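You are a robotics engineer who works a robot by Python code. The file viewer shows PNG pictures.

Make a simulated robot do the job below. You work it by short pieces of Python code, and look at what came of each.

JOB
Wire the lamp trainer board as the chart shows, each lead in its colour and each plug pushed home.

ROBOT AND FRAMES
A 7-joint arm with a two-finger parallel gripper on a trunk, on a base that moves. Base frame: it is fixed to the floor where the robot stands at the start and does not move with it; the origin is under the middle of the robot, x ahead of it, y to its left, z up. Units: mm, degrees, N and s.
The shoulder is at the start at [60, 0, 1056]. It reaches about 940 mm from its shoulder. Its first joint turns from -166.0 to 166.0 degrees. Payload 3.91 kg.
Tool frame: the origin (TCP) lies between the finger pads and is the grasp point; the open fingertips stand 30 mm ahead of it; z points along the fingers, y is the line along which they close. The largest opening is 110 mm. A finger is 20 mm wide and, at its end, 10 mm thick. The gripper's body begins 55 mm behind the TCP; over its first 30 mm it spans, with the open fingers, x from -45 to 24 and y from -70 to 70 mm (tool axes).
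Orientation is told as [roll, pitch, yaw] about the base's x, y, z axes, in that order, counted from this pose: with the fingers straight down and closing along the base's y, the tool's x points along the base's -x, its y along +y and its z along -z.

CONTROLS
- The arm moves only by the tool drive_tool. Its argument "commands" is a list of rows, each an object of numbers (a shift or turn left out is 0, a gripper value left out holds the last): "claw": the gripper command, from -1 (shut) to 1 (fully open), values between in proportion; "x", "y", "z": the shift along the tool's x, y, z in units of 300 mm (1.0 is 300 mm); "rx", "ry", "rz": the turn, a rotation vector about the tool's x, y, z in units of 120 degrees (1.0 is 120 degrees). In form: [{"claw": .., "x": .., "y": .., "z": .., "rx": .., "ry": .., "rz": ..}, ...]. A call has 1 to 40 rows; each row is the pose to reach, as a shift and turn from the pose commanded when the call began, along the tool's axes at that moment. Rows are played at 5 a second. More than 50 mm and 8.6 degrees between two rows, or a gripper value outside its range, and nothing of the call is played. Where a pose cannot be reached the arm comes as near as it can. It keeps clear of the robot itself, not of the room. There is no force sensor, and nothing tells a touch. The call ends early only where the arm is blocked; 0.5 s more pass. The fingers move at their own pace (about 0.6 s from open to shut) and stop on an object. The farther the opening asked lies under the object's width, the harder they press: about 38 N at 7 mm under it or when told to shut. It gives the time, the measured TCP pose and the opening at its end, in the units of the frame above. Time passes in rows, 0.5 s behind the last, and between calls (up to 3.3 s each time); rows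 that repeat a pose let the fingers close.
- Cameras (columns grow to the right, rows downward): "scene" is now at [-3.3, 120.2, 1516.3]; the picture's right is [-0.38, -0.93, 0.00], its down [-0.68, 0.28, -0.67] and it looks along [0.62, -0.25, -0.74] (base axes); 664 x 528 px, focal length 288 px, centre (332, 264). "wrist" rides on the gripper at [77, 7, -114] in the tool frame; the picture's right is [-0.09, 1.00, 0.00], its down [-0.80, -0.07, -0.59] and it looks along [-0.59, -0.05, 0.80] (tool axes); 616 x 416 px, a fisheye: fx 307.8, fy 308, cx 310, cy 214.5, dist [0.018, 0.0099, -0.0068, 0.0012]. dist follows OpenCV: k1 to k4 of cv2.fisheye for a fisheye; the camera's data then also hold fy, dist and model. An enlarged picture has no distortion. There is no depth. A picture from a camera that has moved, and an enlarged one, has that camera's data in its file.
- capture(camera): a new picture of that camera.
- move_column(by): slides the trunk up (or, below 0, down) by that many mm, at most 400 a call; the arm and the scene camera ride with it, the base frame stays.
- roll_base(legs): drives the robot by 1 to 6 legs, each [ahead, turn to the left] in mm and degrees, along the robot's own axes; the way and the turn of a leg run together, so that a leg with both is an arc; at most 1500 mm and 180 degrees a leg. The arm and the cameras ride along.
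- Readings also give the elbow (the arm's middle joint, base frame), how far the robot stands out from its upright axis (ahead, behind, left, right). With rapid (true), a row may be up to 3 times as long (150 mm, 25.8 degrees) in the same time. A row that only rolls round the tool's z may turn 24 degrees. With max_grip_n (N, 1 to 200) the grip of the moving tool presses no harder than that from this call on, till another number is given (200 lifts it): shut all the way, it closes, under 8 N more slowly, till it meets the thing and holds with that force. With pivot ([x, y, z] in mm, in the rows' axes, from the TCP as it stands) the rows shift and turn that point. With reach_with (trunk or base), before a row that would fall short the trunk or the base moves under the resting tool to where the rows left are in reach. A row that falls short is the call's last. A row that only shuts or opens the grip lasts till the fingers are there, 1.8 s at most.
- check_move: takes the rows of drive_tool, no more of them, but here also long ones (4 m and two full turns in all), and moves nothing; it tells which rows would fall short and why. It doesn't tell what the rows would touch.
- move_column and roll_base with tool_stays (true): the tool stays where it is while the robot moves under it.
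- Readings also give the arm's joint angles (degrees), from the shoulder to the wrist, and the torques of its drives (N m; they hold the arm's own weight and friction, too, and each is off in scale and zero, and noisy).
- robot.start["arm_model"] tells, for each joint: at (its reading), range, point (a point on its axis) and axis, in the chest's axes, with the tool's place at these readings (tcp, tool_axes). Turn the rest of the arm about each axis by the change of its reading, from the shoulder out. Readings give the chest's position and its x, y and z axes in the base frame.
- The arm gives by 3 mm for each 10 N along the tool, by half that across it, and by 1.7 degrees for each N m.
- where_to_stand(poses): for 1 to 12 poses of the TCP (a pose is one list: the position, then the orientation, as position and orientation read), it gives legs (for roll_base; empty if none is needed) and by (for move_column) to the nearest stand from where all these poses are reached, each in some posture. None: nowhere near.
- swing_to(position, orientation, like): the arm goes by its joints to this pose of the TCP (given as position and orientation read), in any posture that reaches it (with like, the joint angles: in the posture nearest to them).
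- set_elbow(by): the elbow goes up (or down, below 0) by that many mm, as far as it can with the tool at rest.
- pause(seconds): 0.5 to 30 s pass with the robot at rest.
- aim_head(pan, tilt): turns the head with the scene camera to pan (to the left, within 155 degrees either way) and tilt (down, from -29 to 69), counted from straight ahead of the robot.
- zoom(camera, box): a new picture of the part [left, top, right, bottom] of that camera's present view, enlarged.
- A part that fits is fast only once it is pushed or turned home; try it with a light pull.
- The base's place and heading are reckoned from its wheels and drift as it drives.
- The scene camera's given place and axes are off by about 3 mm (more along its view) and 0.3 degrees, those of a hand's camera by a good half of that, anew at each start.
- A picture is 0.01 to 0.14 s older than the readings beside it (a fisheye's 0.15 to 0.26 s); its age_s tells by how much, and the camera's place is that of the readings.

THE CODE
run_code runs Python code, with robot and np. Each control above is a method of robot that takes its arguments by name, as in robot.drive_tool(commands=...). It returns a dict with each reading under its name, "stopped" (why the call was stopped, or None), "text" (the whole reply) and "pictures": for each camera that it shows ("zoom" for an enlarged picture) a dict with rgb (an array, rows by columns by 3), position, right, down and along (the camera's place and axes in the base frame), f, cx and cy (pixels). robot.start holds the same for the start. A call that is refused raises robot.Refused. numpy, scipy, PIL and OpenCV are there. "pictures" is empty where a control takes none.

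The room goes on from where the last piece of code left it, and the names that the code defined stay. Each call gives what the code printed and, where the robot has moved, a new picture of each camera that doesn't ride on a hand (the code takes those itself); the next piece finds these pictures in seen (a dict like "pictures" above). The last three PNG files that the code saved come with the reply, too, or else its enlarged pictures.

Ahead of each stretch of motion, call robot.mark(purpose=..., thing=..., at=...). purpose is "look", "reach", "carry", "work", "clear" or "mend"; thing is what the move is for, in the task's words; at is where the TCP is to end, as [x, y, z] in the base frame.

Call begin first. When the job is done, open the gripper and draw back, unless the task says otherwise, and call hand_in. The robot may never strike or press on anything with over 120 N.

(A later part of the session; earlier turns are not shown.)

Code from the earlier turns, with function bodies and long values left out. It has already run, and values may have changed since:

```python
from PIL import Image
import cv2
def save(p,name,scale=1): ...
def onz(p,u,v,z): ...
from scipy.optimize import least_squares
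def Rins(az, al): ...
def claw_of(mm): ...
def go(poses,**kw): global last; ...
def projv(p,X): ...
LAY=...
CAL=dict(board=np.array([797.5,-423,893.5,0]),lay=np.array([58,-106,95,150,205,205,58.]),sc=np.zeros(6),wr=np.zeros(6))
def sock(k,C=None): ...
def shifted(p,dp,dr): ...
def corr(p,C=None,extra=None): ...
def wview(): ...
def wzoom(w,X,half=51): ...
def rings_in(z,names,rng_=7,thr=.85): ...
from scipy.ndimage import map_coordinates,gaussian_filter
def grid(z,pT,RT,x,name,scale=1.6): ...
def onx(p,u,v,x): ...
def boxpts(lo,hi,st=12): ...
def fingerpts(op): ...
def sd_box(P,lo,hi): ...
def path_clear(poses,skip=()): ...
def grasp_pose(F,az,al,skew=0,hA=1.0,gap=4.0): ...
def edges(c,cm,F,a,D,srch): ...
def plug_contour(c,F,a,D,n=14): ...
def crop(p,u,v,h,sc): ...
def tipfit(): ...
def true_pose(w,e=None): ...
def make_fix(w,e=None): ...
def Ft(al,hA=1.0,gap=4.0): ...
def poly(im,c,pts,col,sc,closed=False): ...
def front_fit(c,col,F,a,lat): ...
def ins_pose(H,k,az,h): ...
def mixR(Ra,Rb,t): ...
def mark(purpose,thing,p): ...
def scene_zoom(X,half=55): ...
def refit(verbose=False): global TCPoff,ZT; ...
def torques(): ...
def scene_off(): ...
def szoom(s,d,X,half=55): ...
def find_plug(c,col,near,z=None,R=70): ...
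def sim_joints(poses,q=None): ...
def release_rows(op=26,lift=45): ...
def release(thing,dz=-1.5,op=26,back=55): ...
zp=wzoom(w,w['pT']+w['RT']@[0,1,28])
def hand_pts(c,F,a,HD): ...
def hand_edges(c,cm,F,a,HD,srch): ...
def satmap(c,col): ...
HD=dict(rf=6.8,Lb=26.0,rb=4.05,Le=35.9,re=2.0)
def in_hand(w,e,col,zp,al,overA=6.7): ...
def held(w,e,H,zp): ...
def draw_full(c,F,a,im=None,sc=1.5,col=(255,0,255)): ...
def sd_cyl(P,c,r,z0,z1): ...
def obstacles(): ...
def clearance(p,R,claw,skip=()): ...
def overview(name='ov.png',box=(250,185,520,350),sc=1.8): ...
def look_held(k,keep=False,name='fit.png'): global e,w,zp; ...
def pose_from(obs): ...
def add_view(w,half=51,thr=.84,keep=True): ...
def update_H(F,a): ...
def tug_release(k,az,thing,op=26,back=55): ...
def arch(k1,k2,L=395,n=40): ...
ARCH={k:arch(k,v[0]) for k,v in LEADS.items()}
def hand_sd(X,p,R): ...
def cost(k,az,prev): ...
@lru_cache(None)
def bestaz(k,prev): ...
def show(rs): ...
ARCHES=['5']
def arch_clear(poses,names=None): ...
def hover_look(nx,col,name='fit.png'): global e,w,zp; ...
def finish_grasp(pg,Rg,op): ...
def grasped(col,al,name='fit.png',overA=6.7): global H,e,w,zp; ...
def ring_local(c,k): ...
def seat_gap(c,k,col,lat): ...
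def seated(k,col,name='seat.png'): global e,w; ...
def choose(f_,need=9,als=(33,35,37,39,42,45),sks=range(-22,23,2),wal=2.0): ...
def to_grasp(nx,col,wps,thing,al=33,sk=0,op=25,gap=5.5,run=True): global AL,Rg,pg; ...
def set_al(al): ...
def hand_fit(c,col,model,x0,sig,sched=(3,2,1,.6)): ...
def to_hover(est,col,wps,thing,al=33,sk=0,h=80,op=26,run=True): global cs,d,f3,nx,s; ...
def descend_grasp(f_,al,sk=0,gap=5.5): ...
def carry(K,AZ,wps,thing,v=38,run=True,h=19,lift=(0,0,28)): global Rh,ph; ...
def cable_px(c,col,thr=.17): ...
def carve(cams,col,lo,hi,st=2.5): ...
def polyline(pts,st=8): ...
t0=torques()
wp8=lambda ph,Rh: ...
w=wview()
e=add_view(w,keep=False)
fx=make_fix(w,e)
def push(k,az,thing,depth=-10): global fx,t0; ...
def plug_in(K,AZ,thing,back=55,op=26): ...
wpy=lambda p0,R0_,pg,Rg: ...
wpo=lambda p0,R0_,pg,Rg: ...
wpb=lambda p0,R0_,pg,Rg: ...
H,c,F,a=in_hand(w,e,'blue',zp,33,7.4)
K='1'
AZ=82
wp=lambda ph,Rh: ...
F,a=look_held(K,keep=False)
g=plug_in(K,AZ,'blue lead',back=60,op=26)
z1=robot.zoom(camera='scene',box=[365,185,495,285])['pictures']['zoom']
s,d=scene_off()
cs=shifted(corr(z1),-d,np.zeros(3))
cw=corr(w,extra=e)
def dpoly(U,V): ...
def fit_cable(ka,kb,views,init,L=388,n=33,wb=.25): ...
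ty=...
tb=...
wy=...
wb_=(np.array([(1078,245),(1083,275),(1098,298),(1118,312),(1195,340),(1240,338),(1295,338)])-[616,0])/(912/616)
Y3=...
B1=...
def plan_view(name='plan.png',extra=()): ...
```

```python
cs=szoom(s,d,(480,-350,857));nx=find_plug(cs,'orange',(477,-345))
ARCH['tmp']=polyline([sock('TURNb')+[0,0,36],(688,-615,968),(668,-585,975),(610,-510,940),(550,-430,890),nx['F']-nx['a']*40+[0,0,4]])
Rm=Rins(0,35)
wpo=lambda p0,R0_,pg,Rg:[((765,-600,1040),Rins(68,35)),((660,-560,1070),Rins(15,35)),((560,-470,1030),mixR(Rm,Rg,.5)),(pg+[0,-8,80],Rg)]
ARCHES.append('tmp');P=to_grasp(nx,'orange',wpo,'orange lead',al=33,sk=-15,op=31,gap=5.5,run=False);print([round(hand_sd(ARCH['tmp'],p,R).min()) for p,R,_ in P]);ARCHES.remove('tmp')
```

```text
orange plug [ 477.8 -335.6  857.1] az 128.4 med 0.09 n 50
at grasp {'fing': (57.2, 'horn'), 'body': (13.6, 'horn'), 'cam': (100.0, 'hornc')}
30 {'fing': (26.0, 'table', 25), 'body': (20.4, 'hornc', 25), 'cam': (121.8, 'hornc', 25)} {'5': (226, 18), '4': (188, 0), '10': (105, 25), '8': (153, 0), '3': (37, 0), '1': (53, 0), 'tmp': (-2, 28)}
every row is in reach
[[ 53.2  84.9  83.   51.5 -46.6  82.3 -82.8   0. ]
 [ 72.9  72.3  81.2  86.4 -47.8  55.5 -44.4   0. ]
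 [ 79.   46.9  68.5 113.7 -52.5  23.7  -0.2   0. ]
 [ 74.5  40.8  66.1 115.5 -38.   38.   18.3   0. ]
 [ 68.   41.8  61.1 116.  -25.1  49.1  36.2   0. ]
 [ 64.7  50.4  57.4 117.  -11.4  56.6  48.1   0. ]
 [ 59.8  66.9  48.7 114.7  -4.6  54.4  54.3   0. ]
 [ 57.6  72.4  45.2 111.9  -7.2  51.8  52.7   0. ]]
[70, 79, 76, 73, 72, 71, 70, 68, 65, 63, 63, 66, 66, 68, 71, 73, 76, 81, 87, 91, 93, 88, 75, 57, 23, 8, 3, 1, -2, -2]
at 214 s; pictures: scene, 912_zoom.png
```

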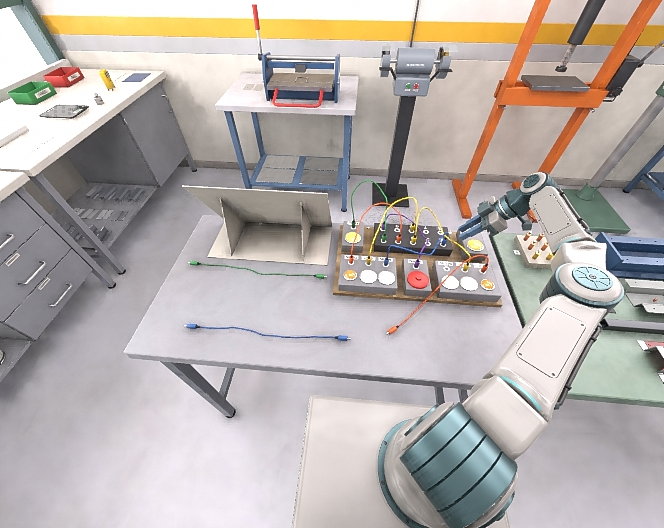

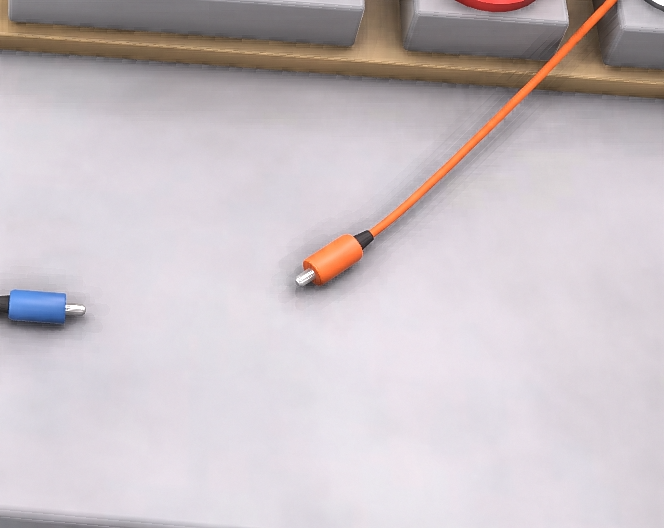

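```python
P=to_grasp(nx,'orange',wpo,'orange lead',al=33,sk=-15,op=31,gap=5.5,run=True)
for oa in (5.5,6.5,7.5): in_hand(w,e,'orange',zp,33,oa)
```

```text
at grasp {'fing': (57.2, 'horn'), 'body': (13.6, 'horn'), 'cam': (100.0, 'hornc')}
30 {'fing': (26.0, 'table', 25), 'body': (20.4, 'hornc', 25), 'cam': (121.8, 'hornc', 25)} {'5': (226, 18), '4': (188, 0), '10': (105, 25), '8': (153, 0), '3': (37, 0), '1': (53, 0)}
every row is in reach
t 220.1 n 30 pos [ 493.3 -365.1  875.9] err [-2.5  1.4  4.3] [-0.   0.1  0. ] open 12.8 q [60.2, 74.0, 49.0, 112.6, -11.7, 52.7, 57.5]
rings [] e [0.0, 0.0, 0.0, 0.0, 0.0, 0.0]
in hand [ 5.11  0.39 41.29] al 43.04 gap 4.92 A over table 0.17 yaw,tilt [  0.8  -10.06] med 0.53
torques [-1.39, -17.01, 5.08, -0.78, -0.02, 0.03, 0.22]
in hand [ 4.71  0.36 42.51] al 44.8 gap 5.15 A over table 0.17 yaw,tilt [  0.89 -11.9 ] med 0.65
in hand [ 5.11  0.39 41.29] al 43.04 gap 4.92 A over table 0.17 yaw,tilt [  0.8  -10.06] med 0.53
in hand [ 5.5   0.42 40.06] al 41.2 gap 4.61 A over table 0.17 yaw,tilt [ 0.73 -8.19] med 0.33
at 220 s; pictures: scene, fit.png
```

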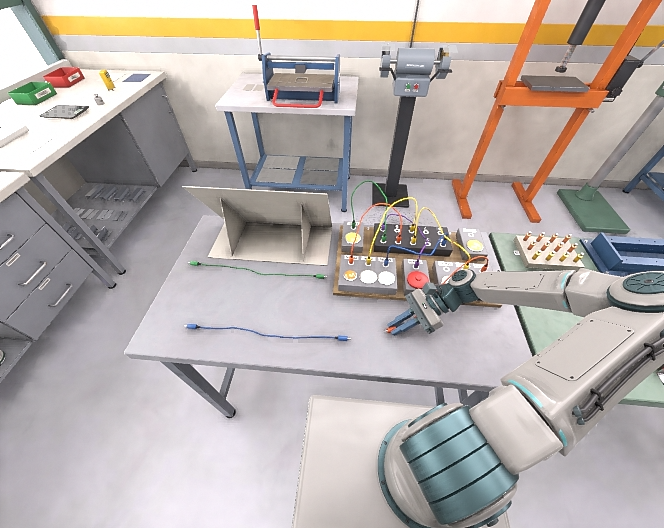

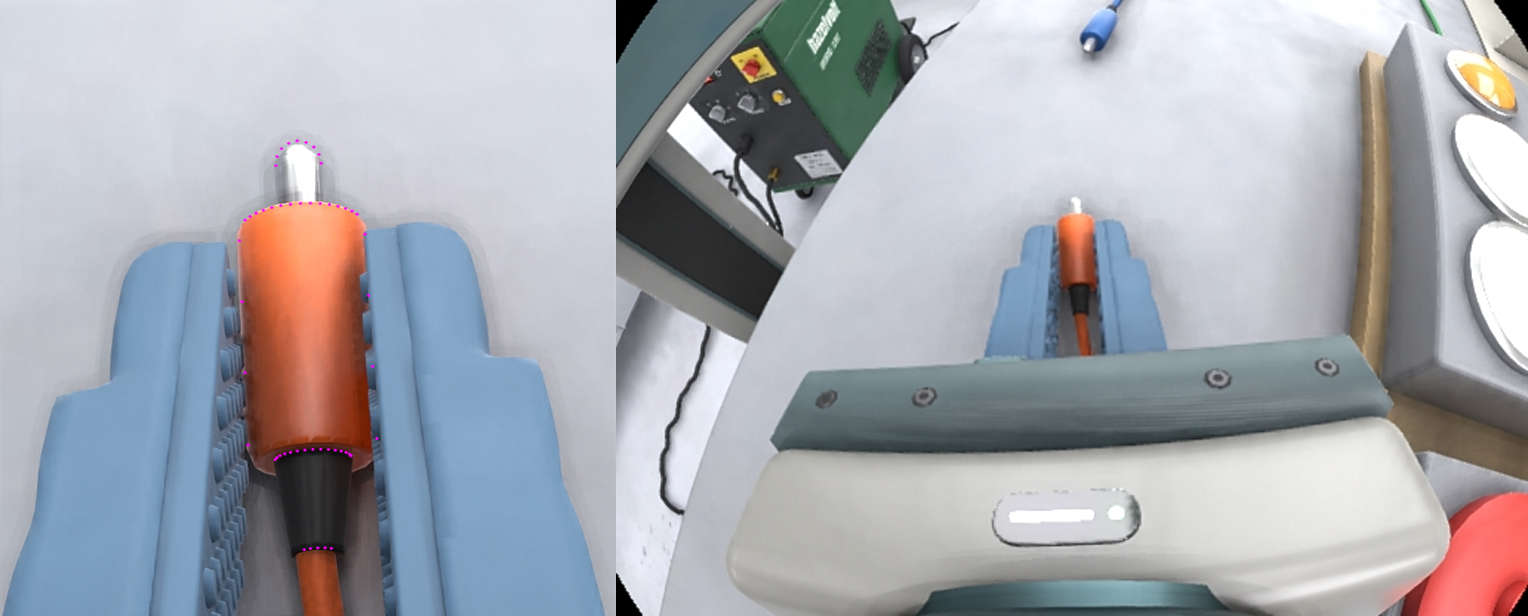

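```python
def scan_hand(col,al=33,rng=np.arange(5.5,11.1,.5)):
    z6=wzoom(w,w['pT']+w['RT']@[0,1,28],half=51);pT,RT=true_pose(w,e);out=[]
    import io,contextlib
    for oa in rng:
        cs_=[]
        for z_ in (zp,z6):
            with contextlib.redirect_stdout(io.StringIO()): Hx,c,F,a=in_hand(w,e,col,z_,al,oa)
            cm=satmap(c,col);v=gaussian_filter(c['rgb'].astype('f4').max(2)/255,.8);vm=np.log(v+.04)*.5
            t,n,ok=hand_edges(c,cm,F,a,HD,.6);t2,n2,ok2=hand_edges(c,vm,F,a,HD,.6);Pm,_,T=hand_pts(c,F,a,HD);m=T>0;t[m],n[m],ok[m]=t2[m],n2[m],ok2[m]
            r=((np.array(projv(c,Pm)).T-t)*n).sum(1)[ok];cs_.append(np.mean(np.log1p((r/.7)**2)))
        tl=np.degrees(np.arcsin(a[2]));out.append((oa,np.mean(cs_),tl));print(oa,'cost',np.round(cs_,3).tolist(),'nose up',round(tl,1),'-> rest height',round(6.5+max(0,26*a[2]),1),'gap',round(Hx['a']@(Hx['F']-[10,0,30]),1))
    return out
o=scan_hand('orange')
```

```text
5.5 cost [1.147, 1.253] nose up 11.6 -> rest height 11.7 gap 5.2
6.0 cost [0.929, 1.017] nose up 10.8 -> rest height 11.4 gap 5.1
6.5 cost [0.72, 0.798] nose up 9.8 -> rest height 10.9 gap 5.0
7.0 cost [0.529, 0.589] nose up 8.9 -> rest height 10.5 gap 4.8
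7.5 cost [0.351, 0.393] nose up 7.9 -> rest height 10.1 gap 4.6
8.0 cost [0.226, 0.244] nose up 7.0 -> rest height 9.6 gap 4.4
8.5 cost [0.208, 0.244] nose up 6.0 -> rest height 9.2 gap 4.2
9.0 cost [0.279, 0.375] nose up 5.1 -> rest height 8.8 gap 4.0
9.5 cost [0.39, 0.51] nose up 4.3 -> rest height 8.4 gap 3.7
10.0 cost [0.501, 0.634] nose up 3.6 -> rest height 8.1 gap 3.5
10.5 cost [0.606, 0.741] nose up 2.9 -> rest height 7.8 gap 3.2
11.0 cost [0.693, 0.836] nose up 2.2 -> rest height 7.5 gap 2.9
at 220 s; pictures: 920_zoom.png
```

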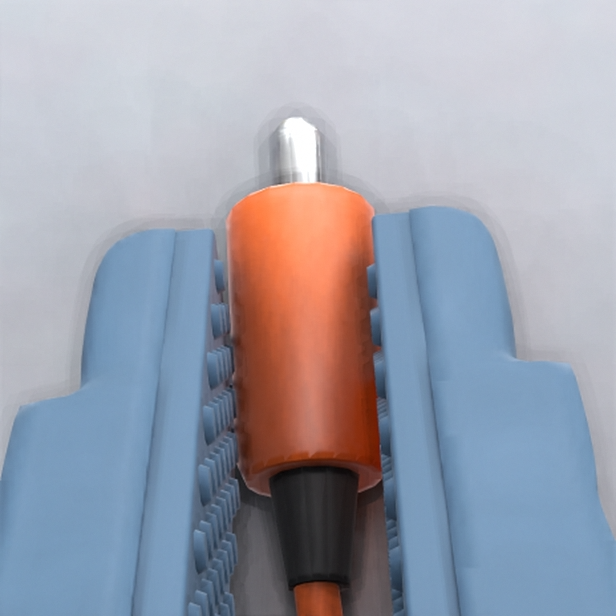

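```python
H,c,F,a=in_hand(w,e,'orange',zp,33,8.4)
K='7'
def los(p,R,k):
    C=p+R@[77,7,-114];out={}
    for j in ARCHES:
        X=np.vstack([polyline(ARCH[j],2)]);best=1e9
        for T in (sock(k),sock(k)+[0,0,12]):
            v=T-C;t=np.clip((X-C)@v/(v@v),0,1);best=min(best,np.linalg.norm(X-C-t[:,None]*v,axis=1).min())
        if best<25: out[j]=round(best)
    return out
for az in (-10,0,8,15,22,30,45,60,70):
    p,R=ins_pose(H,K,az,0);p2=p+[0,0,19]
    print(az,{j:v[0] for j,v in arch_clear([(p,R,0),(p2,R,0)]).items()},clearance(p,R,claw_of(26),('fuse',)),'los hover',los(p2,R,K),'seat',los(p,R,K))
```

```text
in hand [ 5.84  0.45 38.93] al 39.46 gap 4.25 A over table 0.17 yaw,tilt [ 0.64 -6.42] med 0.26
-10 {'5': 75, '4': 32, '10': -2, '8': 13, '3': -4, '1': -8} {'fing': (14.7, 'plug8'), 'body': (21.3, 'plug3'), 'cam': (22.6, 'plugHORN')} los hover {'10': 6} seat {'10': 0, '1': 25}
0 {'5': 88, '4': 44, '10': 1, '8': 23, '3': 2, '1': -9} {'fing': (18.4, 'plug8'), 'body': (23.0, 'plug3'), 'cam': (29.9, 'plugHORN')} los hover {'10': 13, '1': 9} seat {'10': 11, '1': 2}
8 {'5': 95, '4': 52, '10': 2, '8': 27, '3': 2, '1': -5} {'fing': (19.8, 'plug8'), 'body': (22.4, 'plug1'), 'cam': (46.9, 'plugHORN')} los hover {'10': 14, '1': 3} seat {'10': 14, '1': 14}
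15 {'5': 100, '4': 57, '10': 2, '8': 27, '3': 0, '1': -4} {'fing': (19.3, 'plug8'), 'body': (21.9, 'plug1'), 'cam': (48.9, 'plugDIPb')} los hover {'10': 15, '1': 10} seat {'10': 15, '1': 22}
22 {'5': 106, '4': 62, '10': 1, '8': 27, '3': -1, '1': -3} {'fing': (19.6, 'plug8'), 'body': (21.8, 'plug1'), 'cam': (33.0, 'plugDIPb')} los hover {'10': 16, '3': 23, '1': 12} seat {'10': 16, '3': 23, '1': 23}
30 {'5': 113, '4': 70, '10': 2, '8': 28, '3': -4, '1': -3} {'fing': (20.6, 'plug8'), 'body': (21.7, 'plug1'), 'cam': (26.3, 'plugDIPb')} los hover {'10': 16, '3': 13, '1': 10} seat {'10': 16, '3': 12, '1': 18}
45 {'5': 129, '4': 86, '10': 3, '8': 31, '3': -10, '1': -7} {'fing': (24.4, 'plug8'), 'body': (21.4, 'plug1'), 'cam': (31.1, 'plugDIPb')} los hover {'10': 16, '3': 2, '1': 2} seat {'10': 16, '3': 3, '1': 2}
60 {'5': 140, '4': 93, '10': 6, '8': 36, '3': -9, '1': -4} {'fing': (22.1, 'plug1'), 'body': (21.3, 'plug1'), 'cam': (47.1, 'lens2,-205')} los hover {'10': 16, '3': 8, '1': 22} seat {'10': 16, '3': 12, '1': 22}
70 {'5': 142, '4': 95, '10': 9, '8': 40, '3': -9, '1': 2} {'fing': (19.4, 'plug1'), 'body': (21.2, 'plug1'), 'cam': (47.1, 'lens2,-205')} los hover {'10': 16, '3': 13} seat {'10': 16, '3': 17}
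at 220 s; pictures: none, as the robot has not moved
```

```python
AZ=30
wp=lambda ph,Rh:[((520,-385,990),.22),((605,-440,1100),.58),((720,-478,1135),.9),((812,-490,1060),1.0),(ph+[-5,-3,42],1.0)]
P=carry(K,AZ,wp,'orange lead',run=False,lift=(0,0,32))
print([round(np.linalg.norm(sock('TURNb')+[0,0,36]-(p+R@(H['F']-H['a']*36)))) for p,R,_ in P])
for j in ('3','1','8'): print(j,[round(hand_sd(ARCH[j],p,R).min()) for p,R,_ in P])
print([round(np.linalg.norm(ARCH['3']-(p+R@(H['F']+H['a']*10)),axis=1).min()) for p,R,_ in P])
print([int(np.degrees(np.arctan2(R[1,1],R[0,1])))-90 for p,R,_ in P])
```

```text
seat {'fing': (20.6, 'plug8'), 'body': (21.7, 'plug1'), 'cam': (26.3, 'plugDIPb')}
24 {'fing': (23.1, 'fuse', 21), 'body': (40.7, 'plug1', 21), 'cam': (44.3, 'plugDIPb', 21)} {'5': (113, 22), '4': (72, 22), '10': (20, 22), '8': (28, 22), '3': (-4, 21), '1': (10, 22)}
every row is in reach
[[ 61.   72.3  50.2 113.4 -10.8  53.4  58.1   0. ]
 [ 64.9  57.2  62.9 117.  -17.5  55.8  49.1   0. ]
 [ 70.2  49.2  74.7 112.3 -26.   58.5  33.7   0. ]
 [ 71.6  49.8  80.5 105.9 -38.2  53.5  15.7   0. ]
 [ 65.6  58.2  79.6  95.4 -51.9  44.2  -3.3   0. ]
 [ 54.6  72.6  70.1  83.6 -62.4  34.1 -11.9   0. ]]
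[332, 324, 314, 302, 292, 283, 274, 266, 260, 256, 252, 250, 250, 251, 253, 257, 254, 247, 240, 234, 229, 227, 226, 226]
3 [94, 119, 142, 160, 174, 185, 187, 189, 193, 188, 176, 167, 162, 157, 153, 152, 134, 102, 70, 39, 19, -4, -3, -3]
1 [76, 67, 56, 54, 55, 64, 80, 74, 67, 67, 72, 80, 88, 98, 111, 124, 115, 99, 84, 70, 52, 20, 10, 10]
8 [165, 166, 165, 161, 157, 155, 155, 158, 161, 157, 151, 144, 136, 128, 119, 110, 93, 76, 61, 47, 36, 30, 28, 28]
[332, 326, 316, 304, 292, 279, 264, 248, 232, 216, 201, 187, 175, 165, 157, 145, 119, 90, 64, 41, 19, 38, 51, 51]
[-67, -64, -59, -54, -48, -42, -36, -29, -22, -15, -9, -2, 4, 10, 16, 21, 24, 26, 28, 30, 30, 30, 30, 30]
at 220 s; pictures: scene
```

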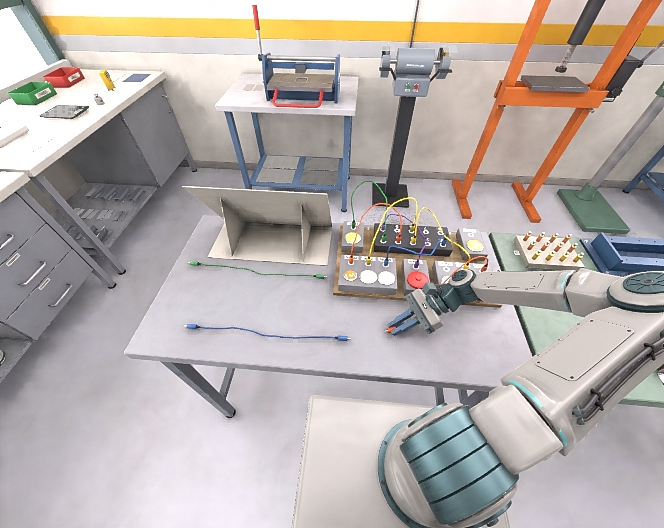

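```python
lf=np.array([-.5,.866,0])
wp=lambda ph,Rh:[((520,-385,990),.22),((605,-440,1100),.58),((720,-476,1135),.9),((808,-480,1060),1.0),(ph+lf*10+[-4,-2,48],1.0),(ph+lf*8+[0,0,12],1.0)]
F,a=carry(K,AZ,wp,'orange lead',run=True,lift=(0,0,32))
z1=robot.zoom(camera='scene',box=[365,185,495,285])['pictures']['zoom'];save(z1,'z1.png',1.8)
```

```text
seat {'fing': (20.6, 'plug8'), 'body': (21.7, 'plug1'), 'cam': (26.3, 'plugDIPb')}
24 {'fing': (22.0, 'plug8', 20), 'body': (40.7, 'plug1', 21), 'cam': (44.3, 'plugDIPb', 21)} {'5': (106, 21), '4': (67, 21), '10': (20, 22), '8': (23, 21), '3': (-3, 22), '1': (10, 22)}
every row is in reach
t 225.3 n 24 pos [ 836.9 -481.9  952.2] err [-1.1  0.1 -0.7] [-0.2 -0.  -0. ] open 12.8 q [52.2, 75.5, 65.8, 82.1, -63.4, 29.9, -12.4]
rings ['FOGb', '6', '2', '7', '9'] e [1.22, 1.41, -0.6, 0.17, -0.02, 0.1]
slip along,side,yaw,pivot [-0.21 -0.64  4.8   4.28] med 0.98 axis [-0.1   0.04 -0.99]
F - socket [-1.4   1.17 18.32] tip [-2.44  1.54  8.38]
at 225 s; pictures: scene, fit.png, ov.png, z1.png
```

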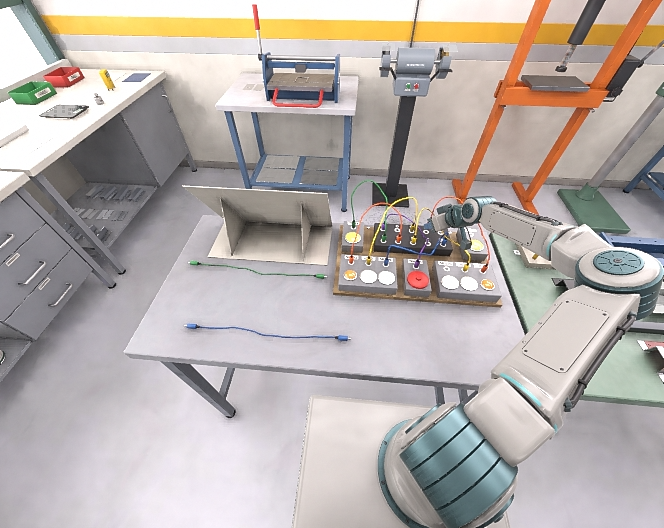

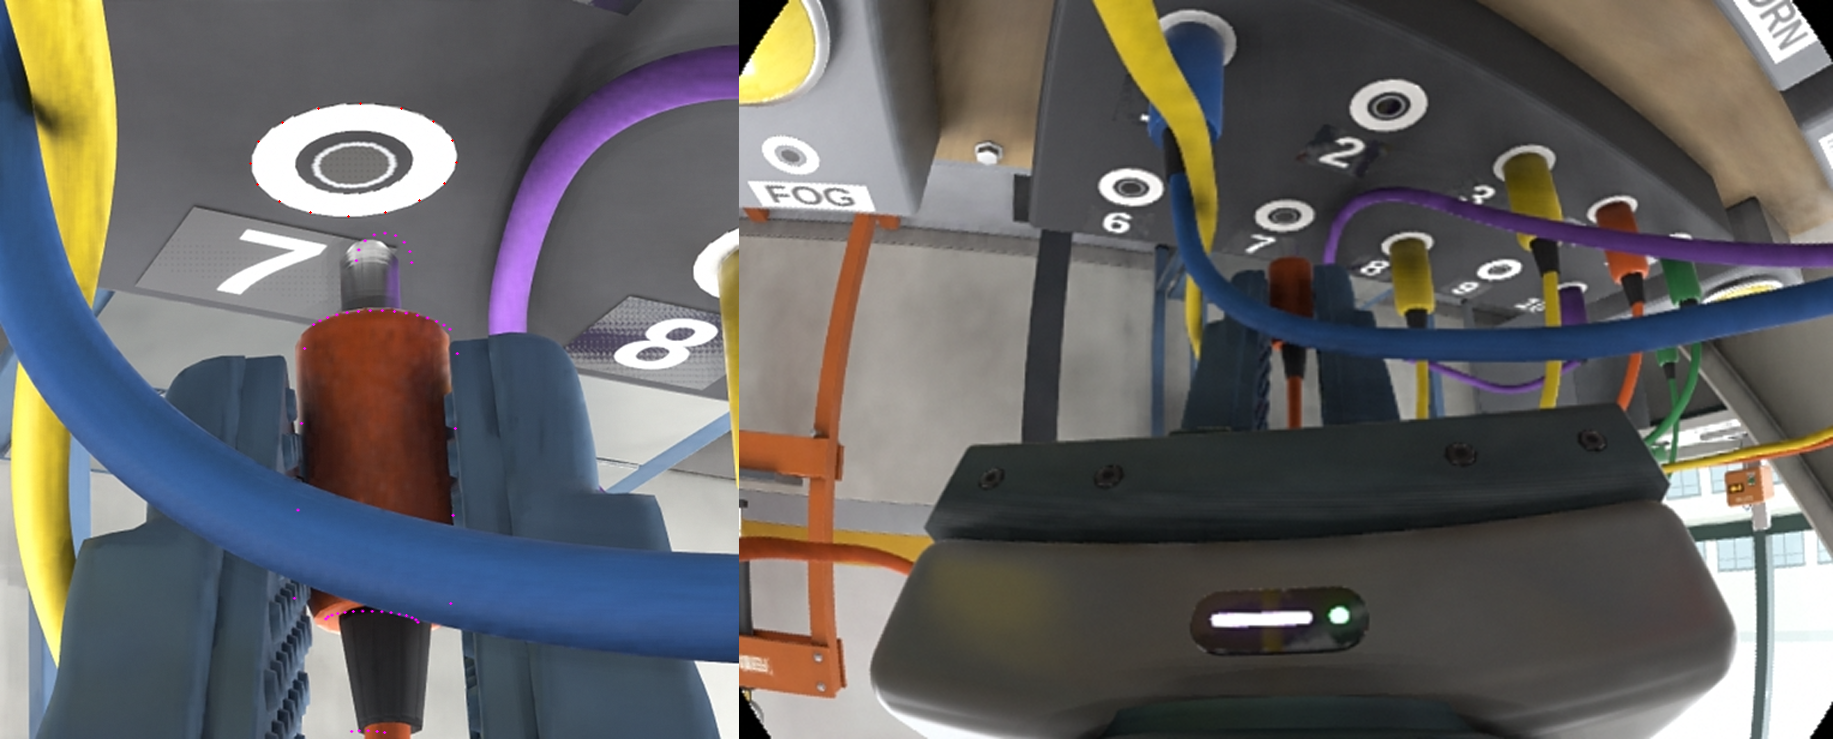

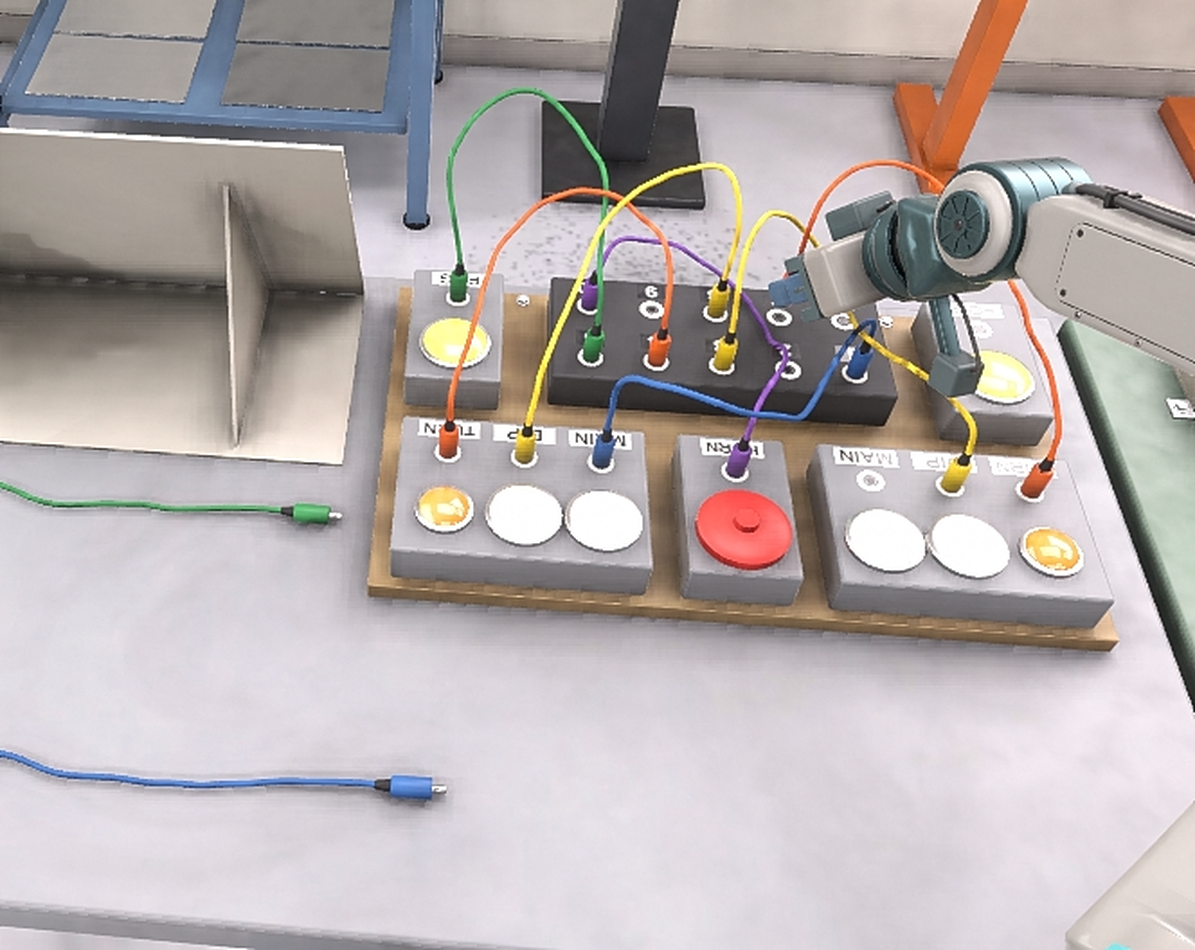

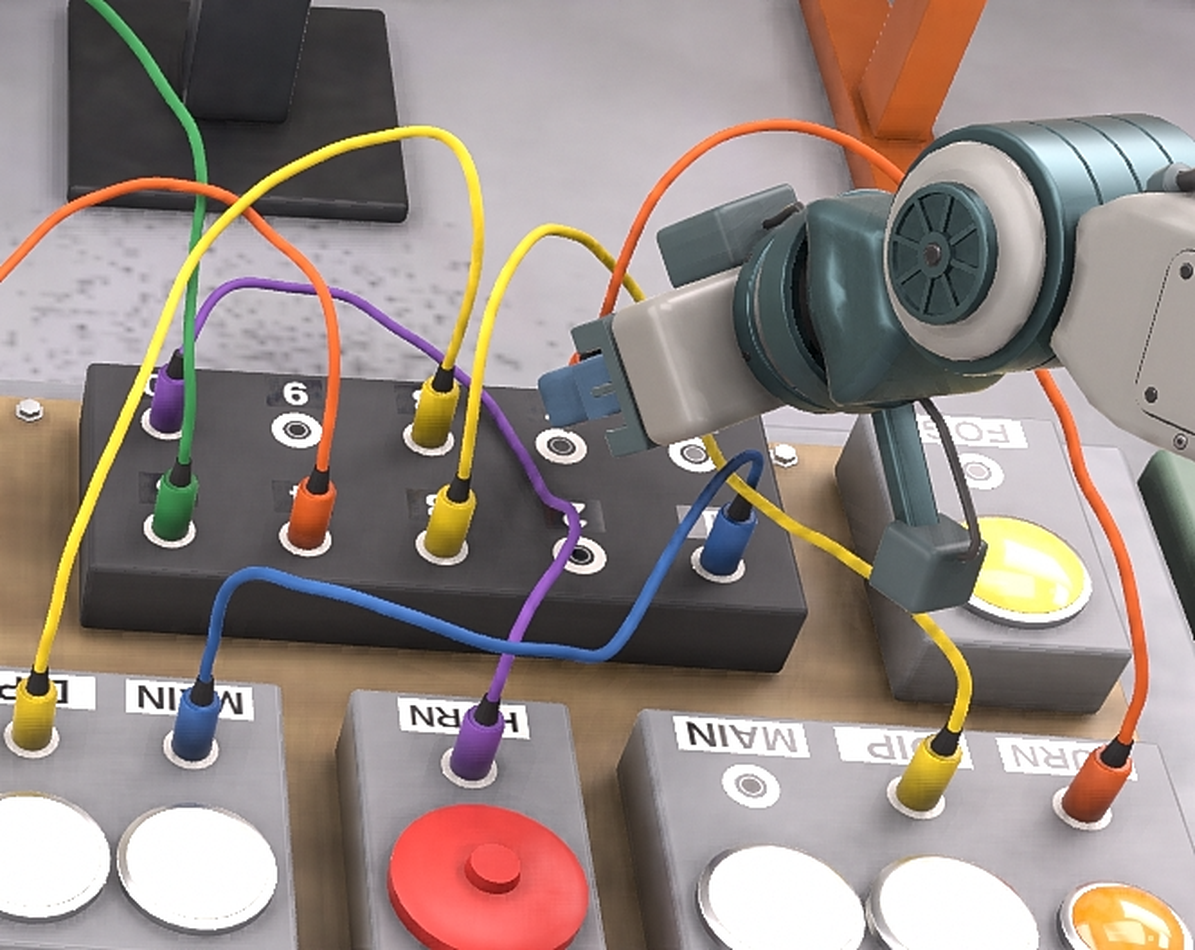

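```python
ref=H['ref'];H,_,_,_=in_hand(ref,np.zeros(6),'orange',ref,33,8.4)
w=wview();e=add_view(w,keep=False);zp=wzoom(w,w['pT']+w['RT']@[0,1,28],half=58);c=corr(zp,extra=e);pT,RT=true_pose(w,e)
F=pT+RT@H['F'];a=RT@H['a']
with np.printoptions(precision=2): print('F-socket',F-sock(K),'axis',a)
Image.fromarray(cv2.resize(np.hstack([ref['rgb'],draw_full(c,F,a,sc=1.0)]),None,fx=1.5,fy=1.5,interpolation=cv2.INTER_CUBIC)).save('cmp.png')
```

```text
in hand [ 5.84  0.45 38.93] al 39.46 gap 4.25 A over table 0.17 yaw,tilt [ 0.64 -6.42] med 0.26
rings ['FOGb', '6', '2', '7', '9'] e [1.22, 1.41, -0.6, 0.17, -0.02, 0.1]
F-socket [-0.13  1.19 18.01] axis [ 0.  0. -1.]
at 225 s; pictures: cmp.png
```

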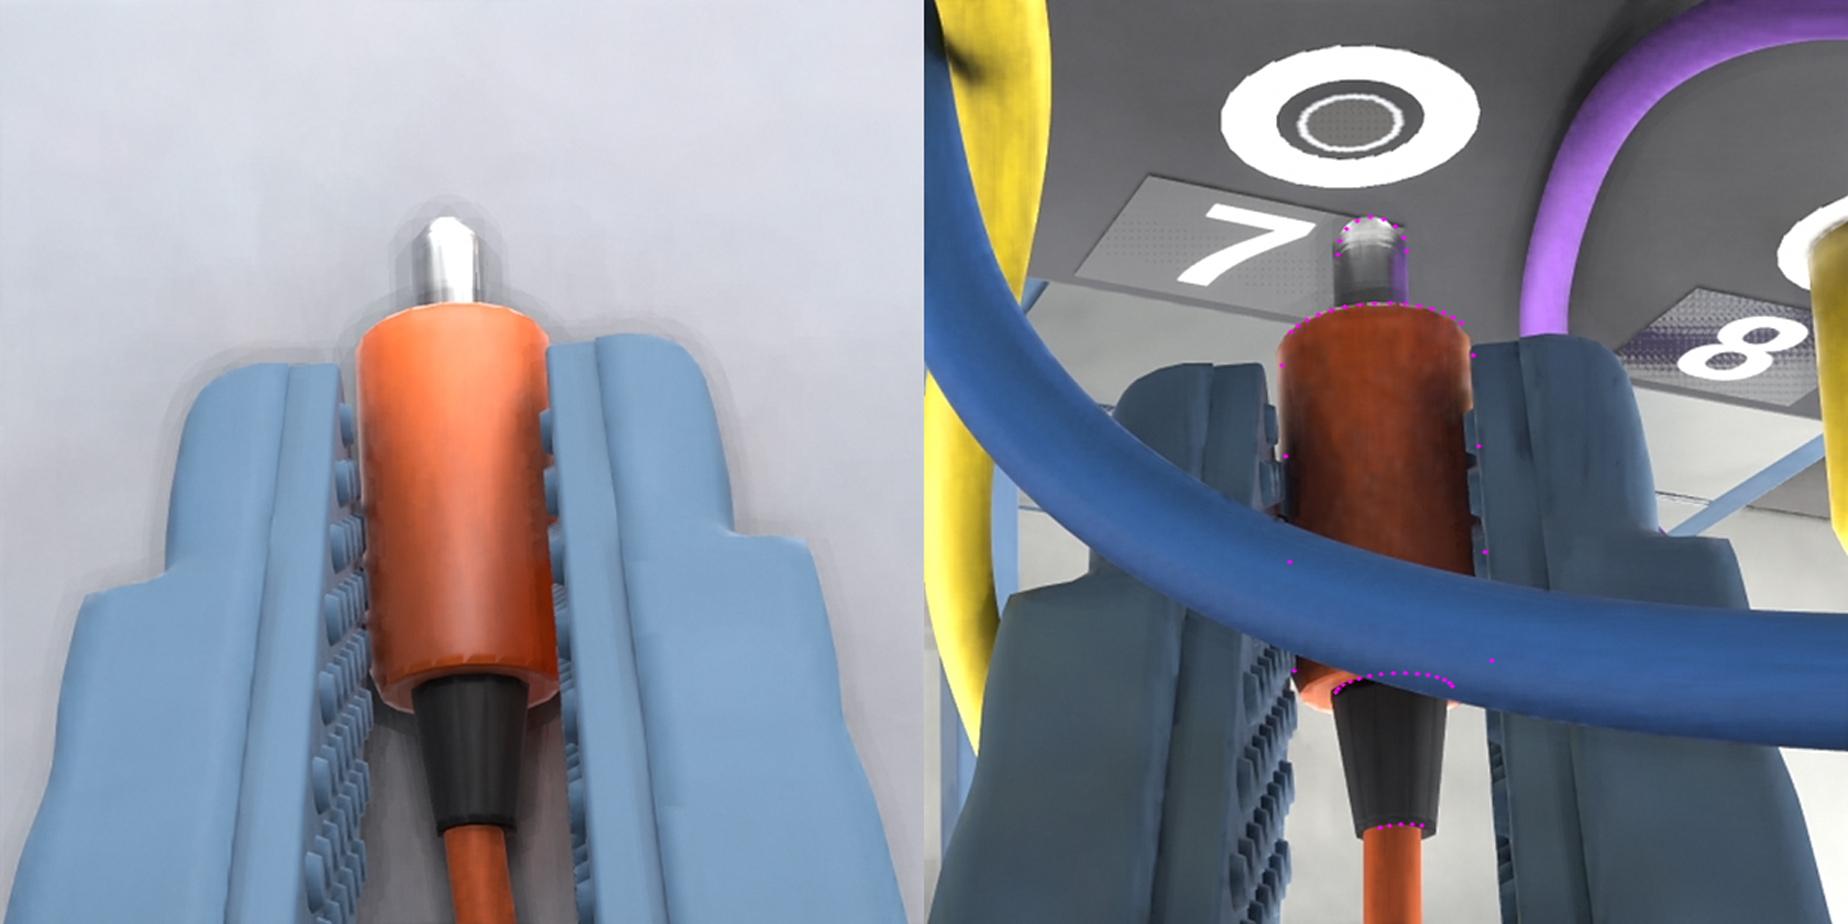

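```python
H['F'][1]-=.3
g=plug_in(K,AZ,'orange lead',back=65,op=22);print(g)
z1=robot.zoom(camera='scene',box=[365,185,495,285])['pictures']['zoom'];save(z1,'z1.png',1.8)
```

```text
cmd-true [ 0.19 -1.11  1.05] [-0.13  0.11 -0.02]
t 226.7 n 7 pos [ 836.7 -482.6  932.7] err [-1.4  0.3  7.8] [ 0.3 -1.  -0. ] open 12.8 q [51.9, 77.0, 64.7, 82.0, -64.9, 27.6, -12.1]
torque change [-1.   7.  -6.5  2.7 -0.1  2.1  0. ]
rings ['FOGb', '2'] e [0.59, 1.2, 0.59, 0.04, 0.01, -0.02]
slip along,side,yaw,pivot [-0.14  0.02 -0.02  0.11] med 0.44 axis [ 0.01  0.   -1.  ]
F - socket [0.63 0.35 1.27] tip [ 0.78  0.39 -8.73]
SEAT 7 gap 1.31 side 0.11 med 0.56 ring shift [0.2 0.1 0. ]
NOT SEATED, holding
None
at 227 s; pictures: scene, fit.png, z1.png
```

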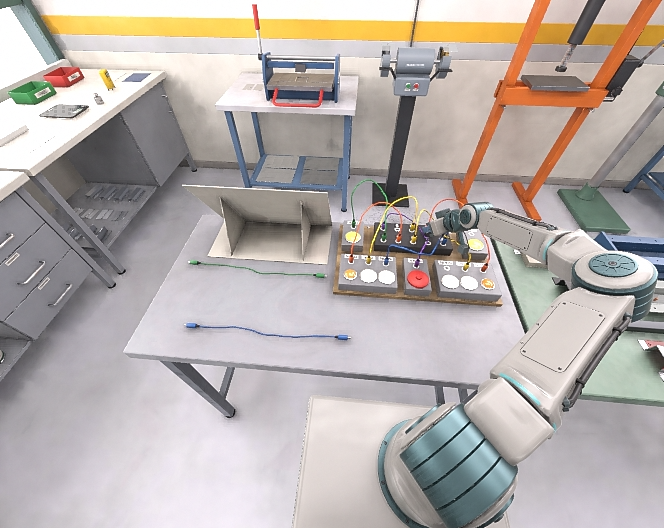

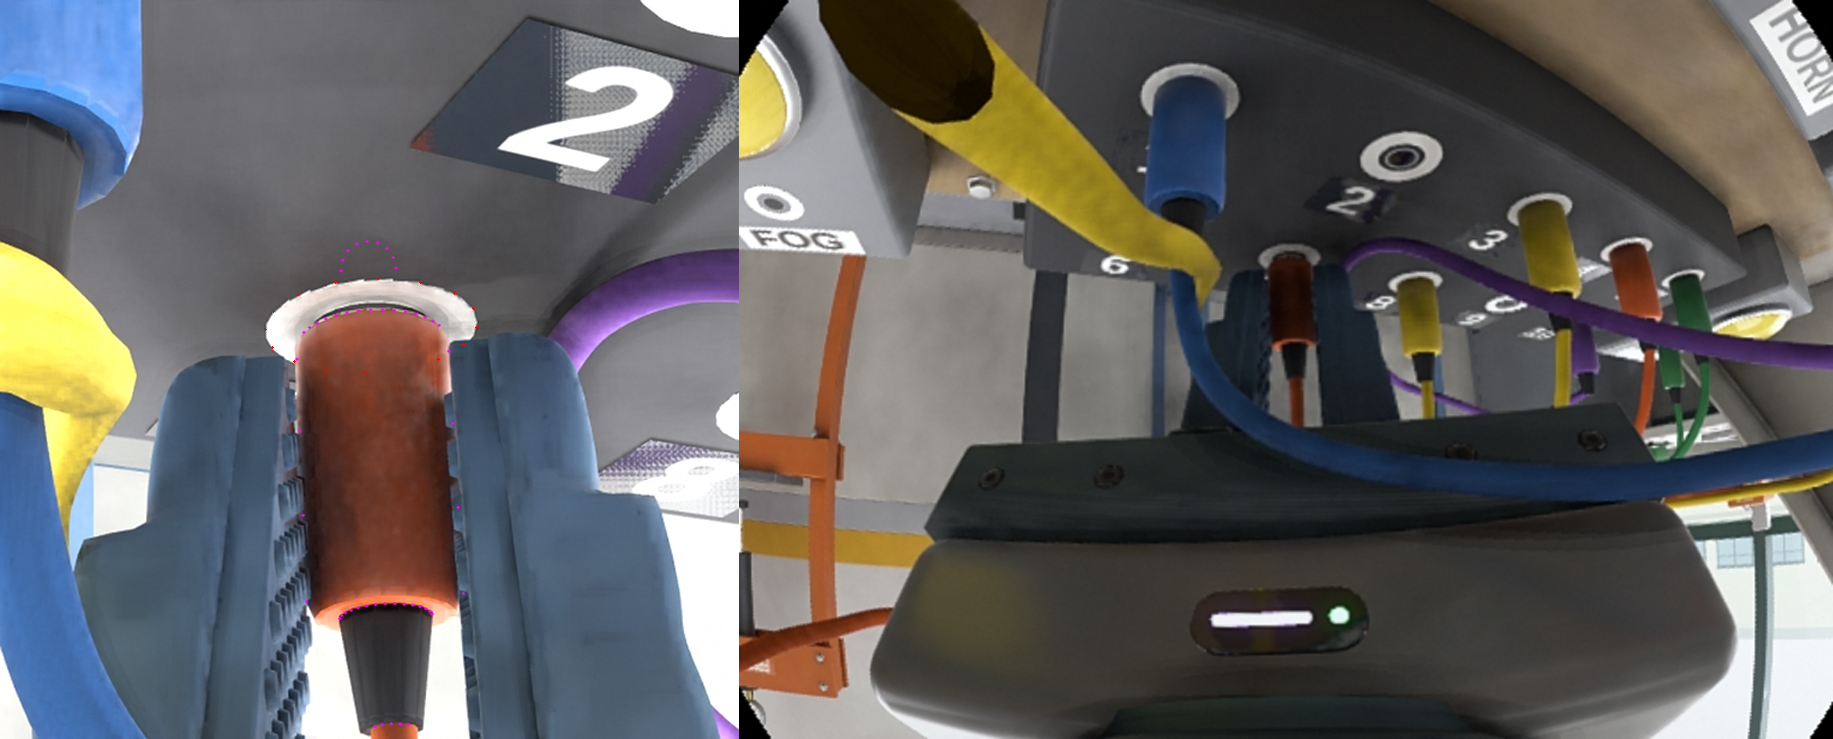

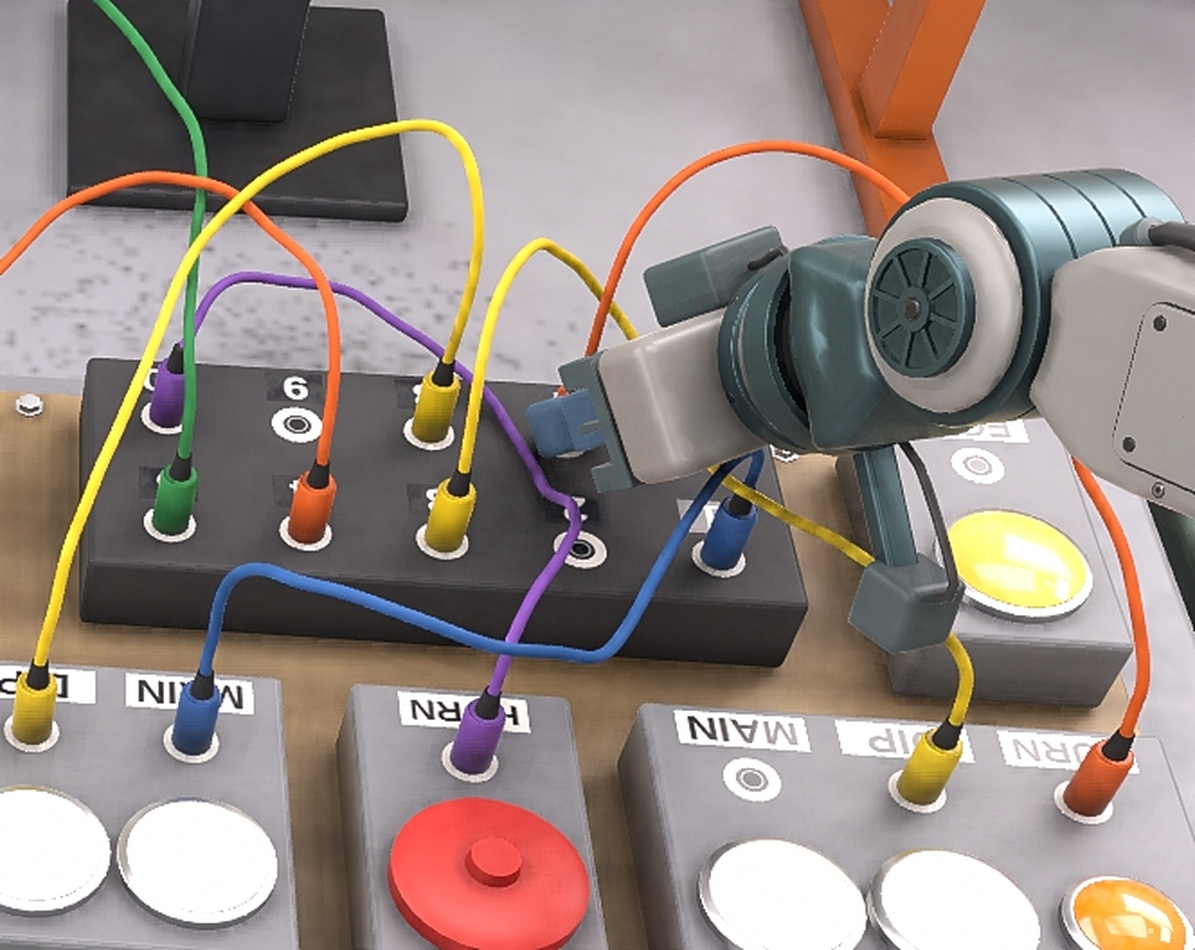

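```python
P=[(*fx(*ins_pose(H,K,AZ,h)),-1.0) for h in (-17,-17)]
mark('work','orange lead',P[-1][0]);go(P);print('torque change',torques()-t0)
F,a=look_held(K);X,g_=seat_gap(corr(zp,extra=e),K,H['col'],w['RT'][:,1])
```

```text
t 227.2 n 2 pos [ 836.3 -482.7  932.4] err [-1.8  0.2 14.5] [ 0.5 -1.7 -0.1] open 12.8 q [52.0, 77.2, 64.5, 82.1, -65.0, 26.8, -12.1]
torque change [ -0.8  13.  -11.4   4.6  -0.2   3.6  -0. ]
rings ['FOGb', '2'] e [1.27, 0.26, 1.11, -0.04, -0.02, 0.04]
slip along,side,yaw,pivot [-0.24  0.04 -0.16 -0.1 ] med 0.25 axis [ 0.03  0.01 -1.  ]
F - socket [0.65 0.38 0.22] tip [ 0.95  0.44 -9.77]
SEAT 7 gap 0.05 side 0.31 med 0.77 ring shift [0.5 0.2 0. ]
at 227 s; pictures: scene, fit.png
```

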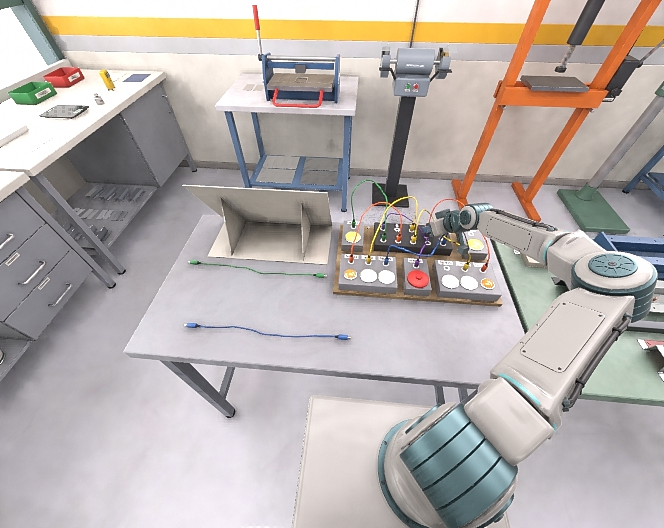

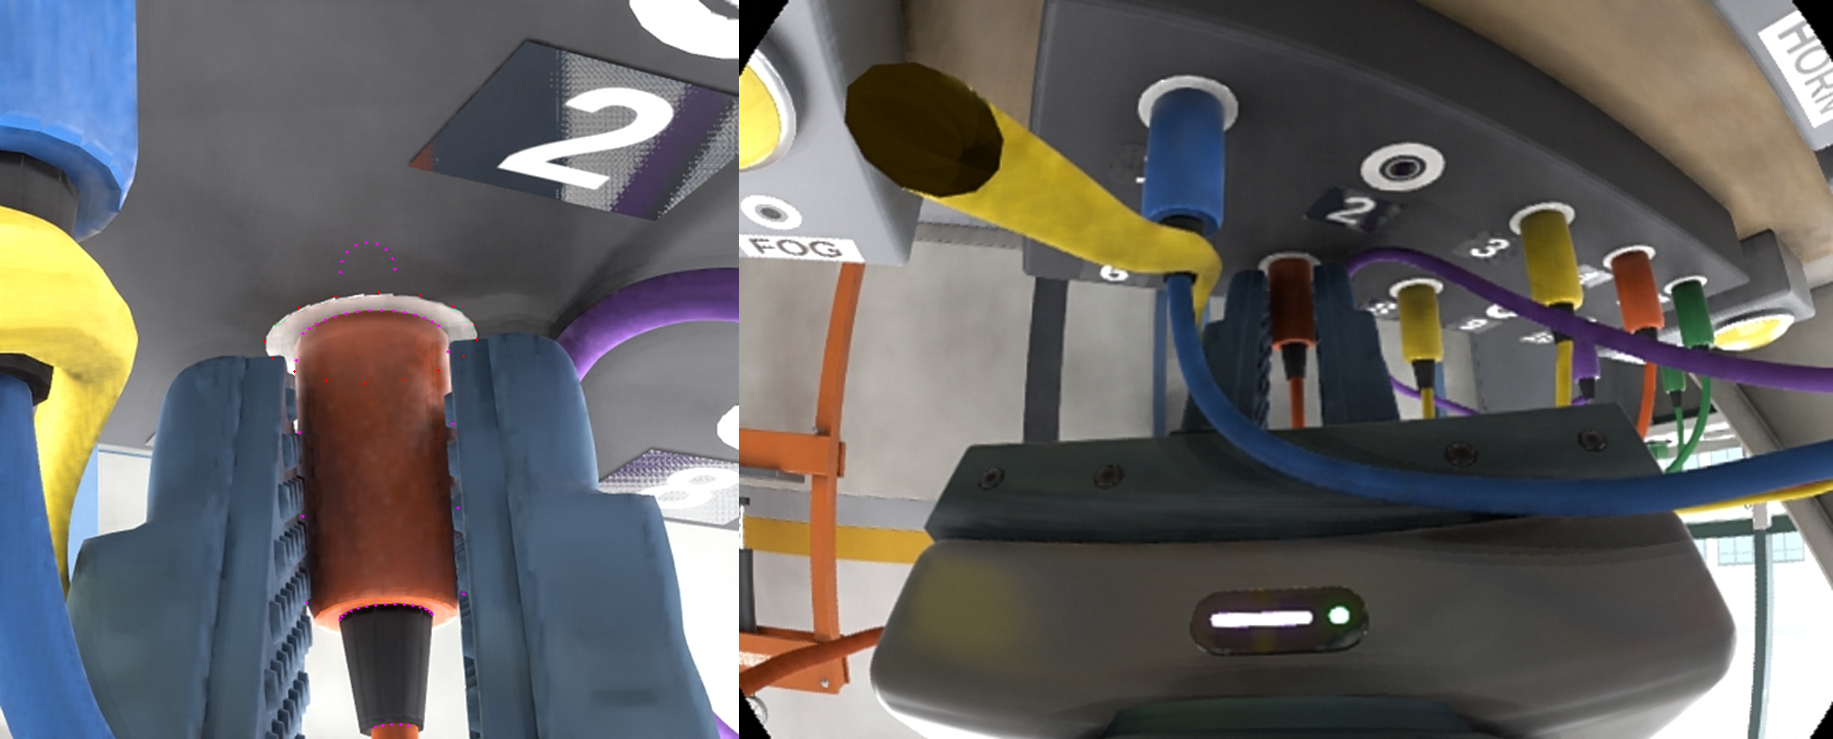

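```python
tug_release(K,AZ,'orange lead',back=68,op=23);print(seated(K,'orange'))
z1=robot.zoom(camera='scene',box=[365,185,495,285])['pictures']['zoom'];save(z1,'z1.png',1.8)
```

```text
t 229.1 n 6 pos [ 796.9 -505.4  988.3] err [-3.6 -1.6 -0.7] [-0.1 -0.  -0. ] open 22.7 q [59.8, 71.0, 69.0, 90.3, -62.7, 31.2, -11.7]
rings ['FOGb', '6', '2'] e [0.15, 0.48, -2.31, -0.0, 0.02, 0.01]
SEAT 7 gap 0.26 side 0.08 med 0.48 ring shift [ 0. -0.  0.]
0.2617974527668125
at 229 s; pictures: scene, seat.png, z1.png
```

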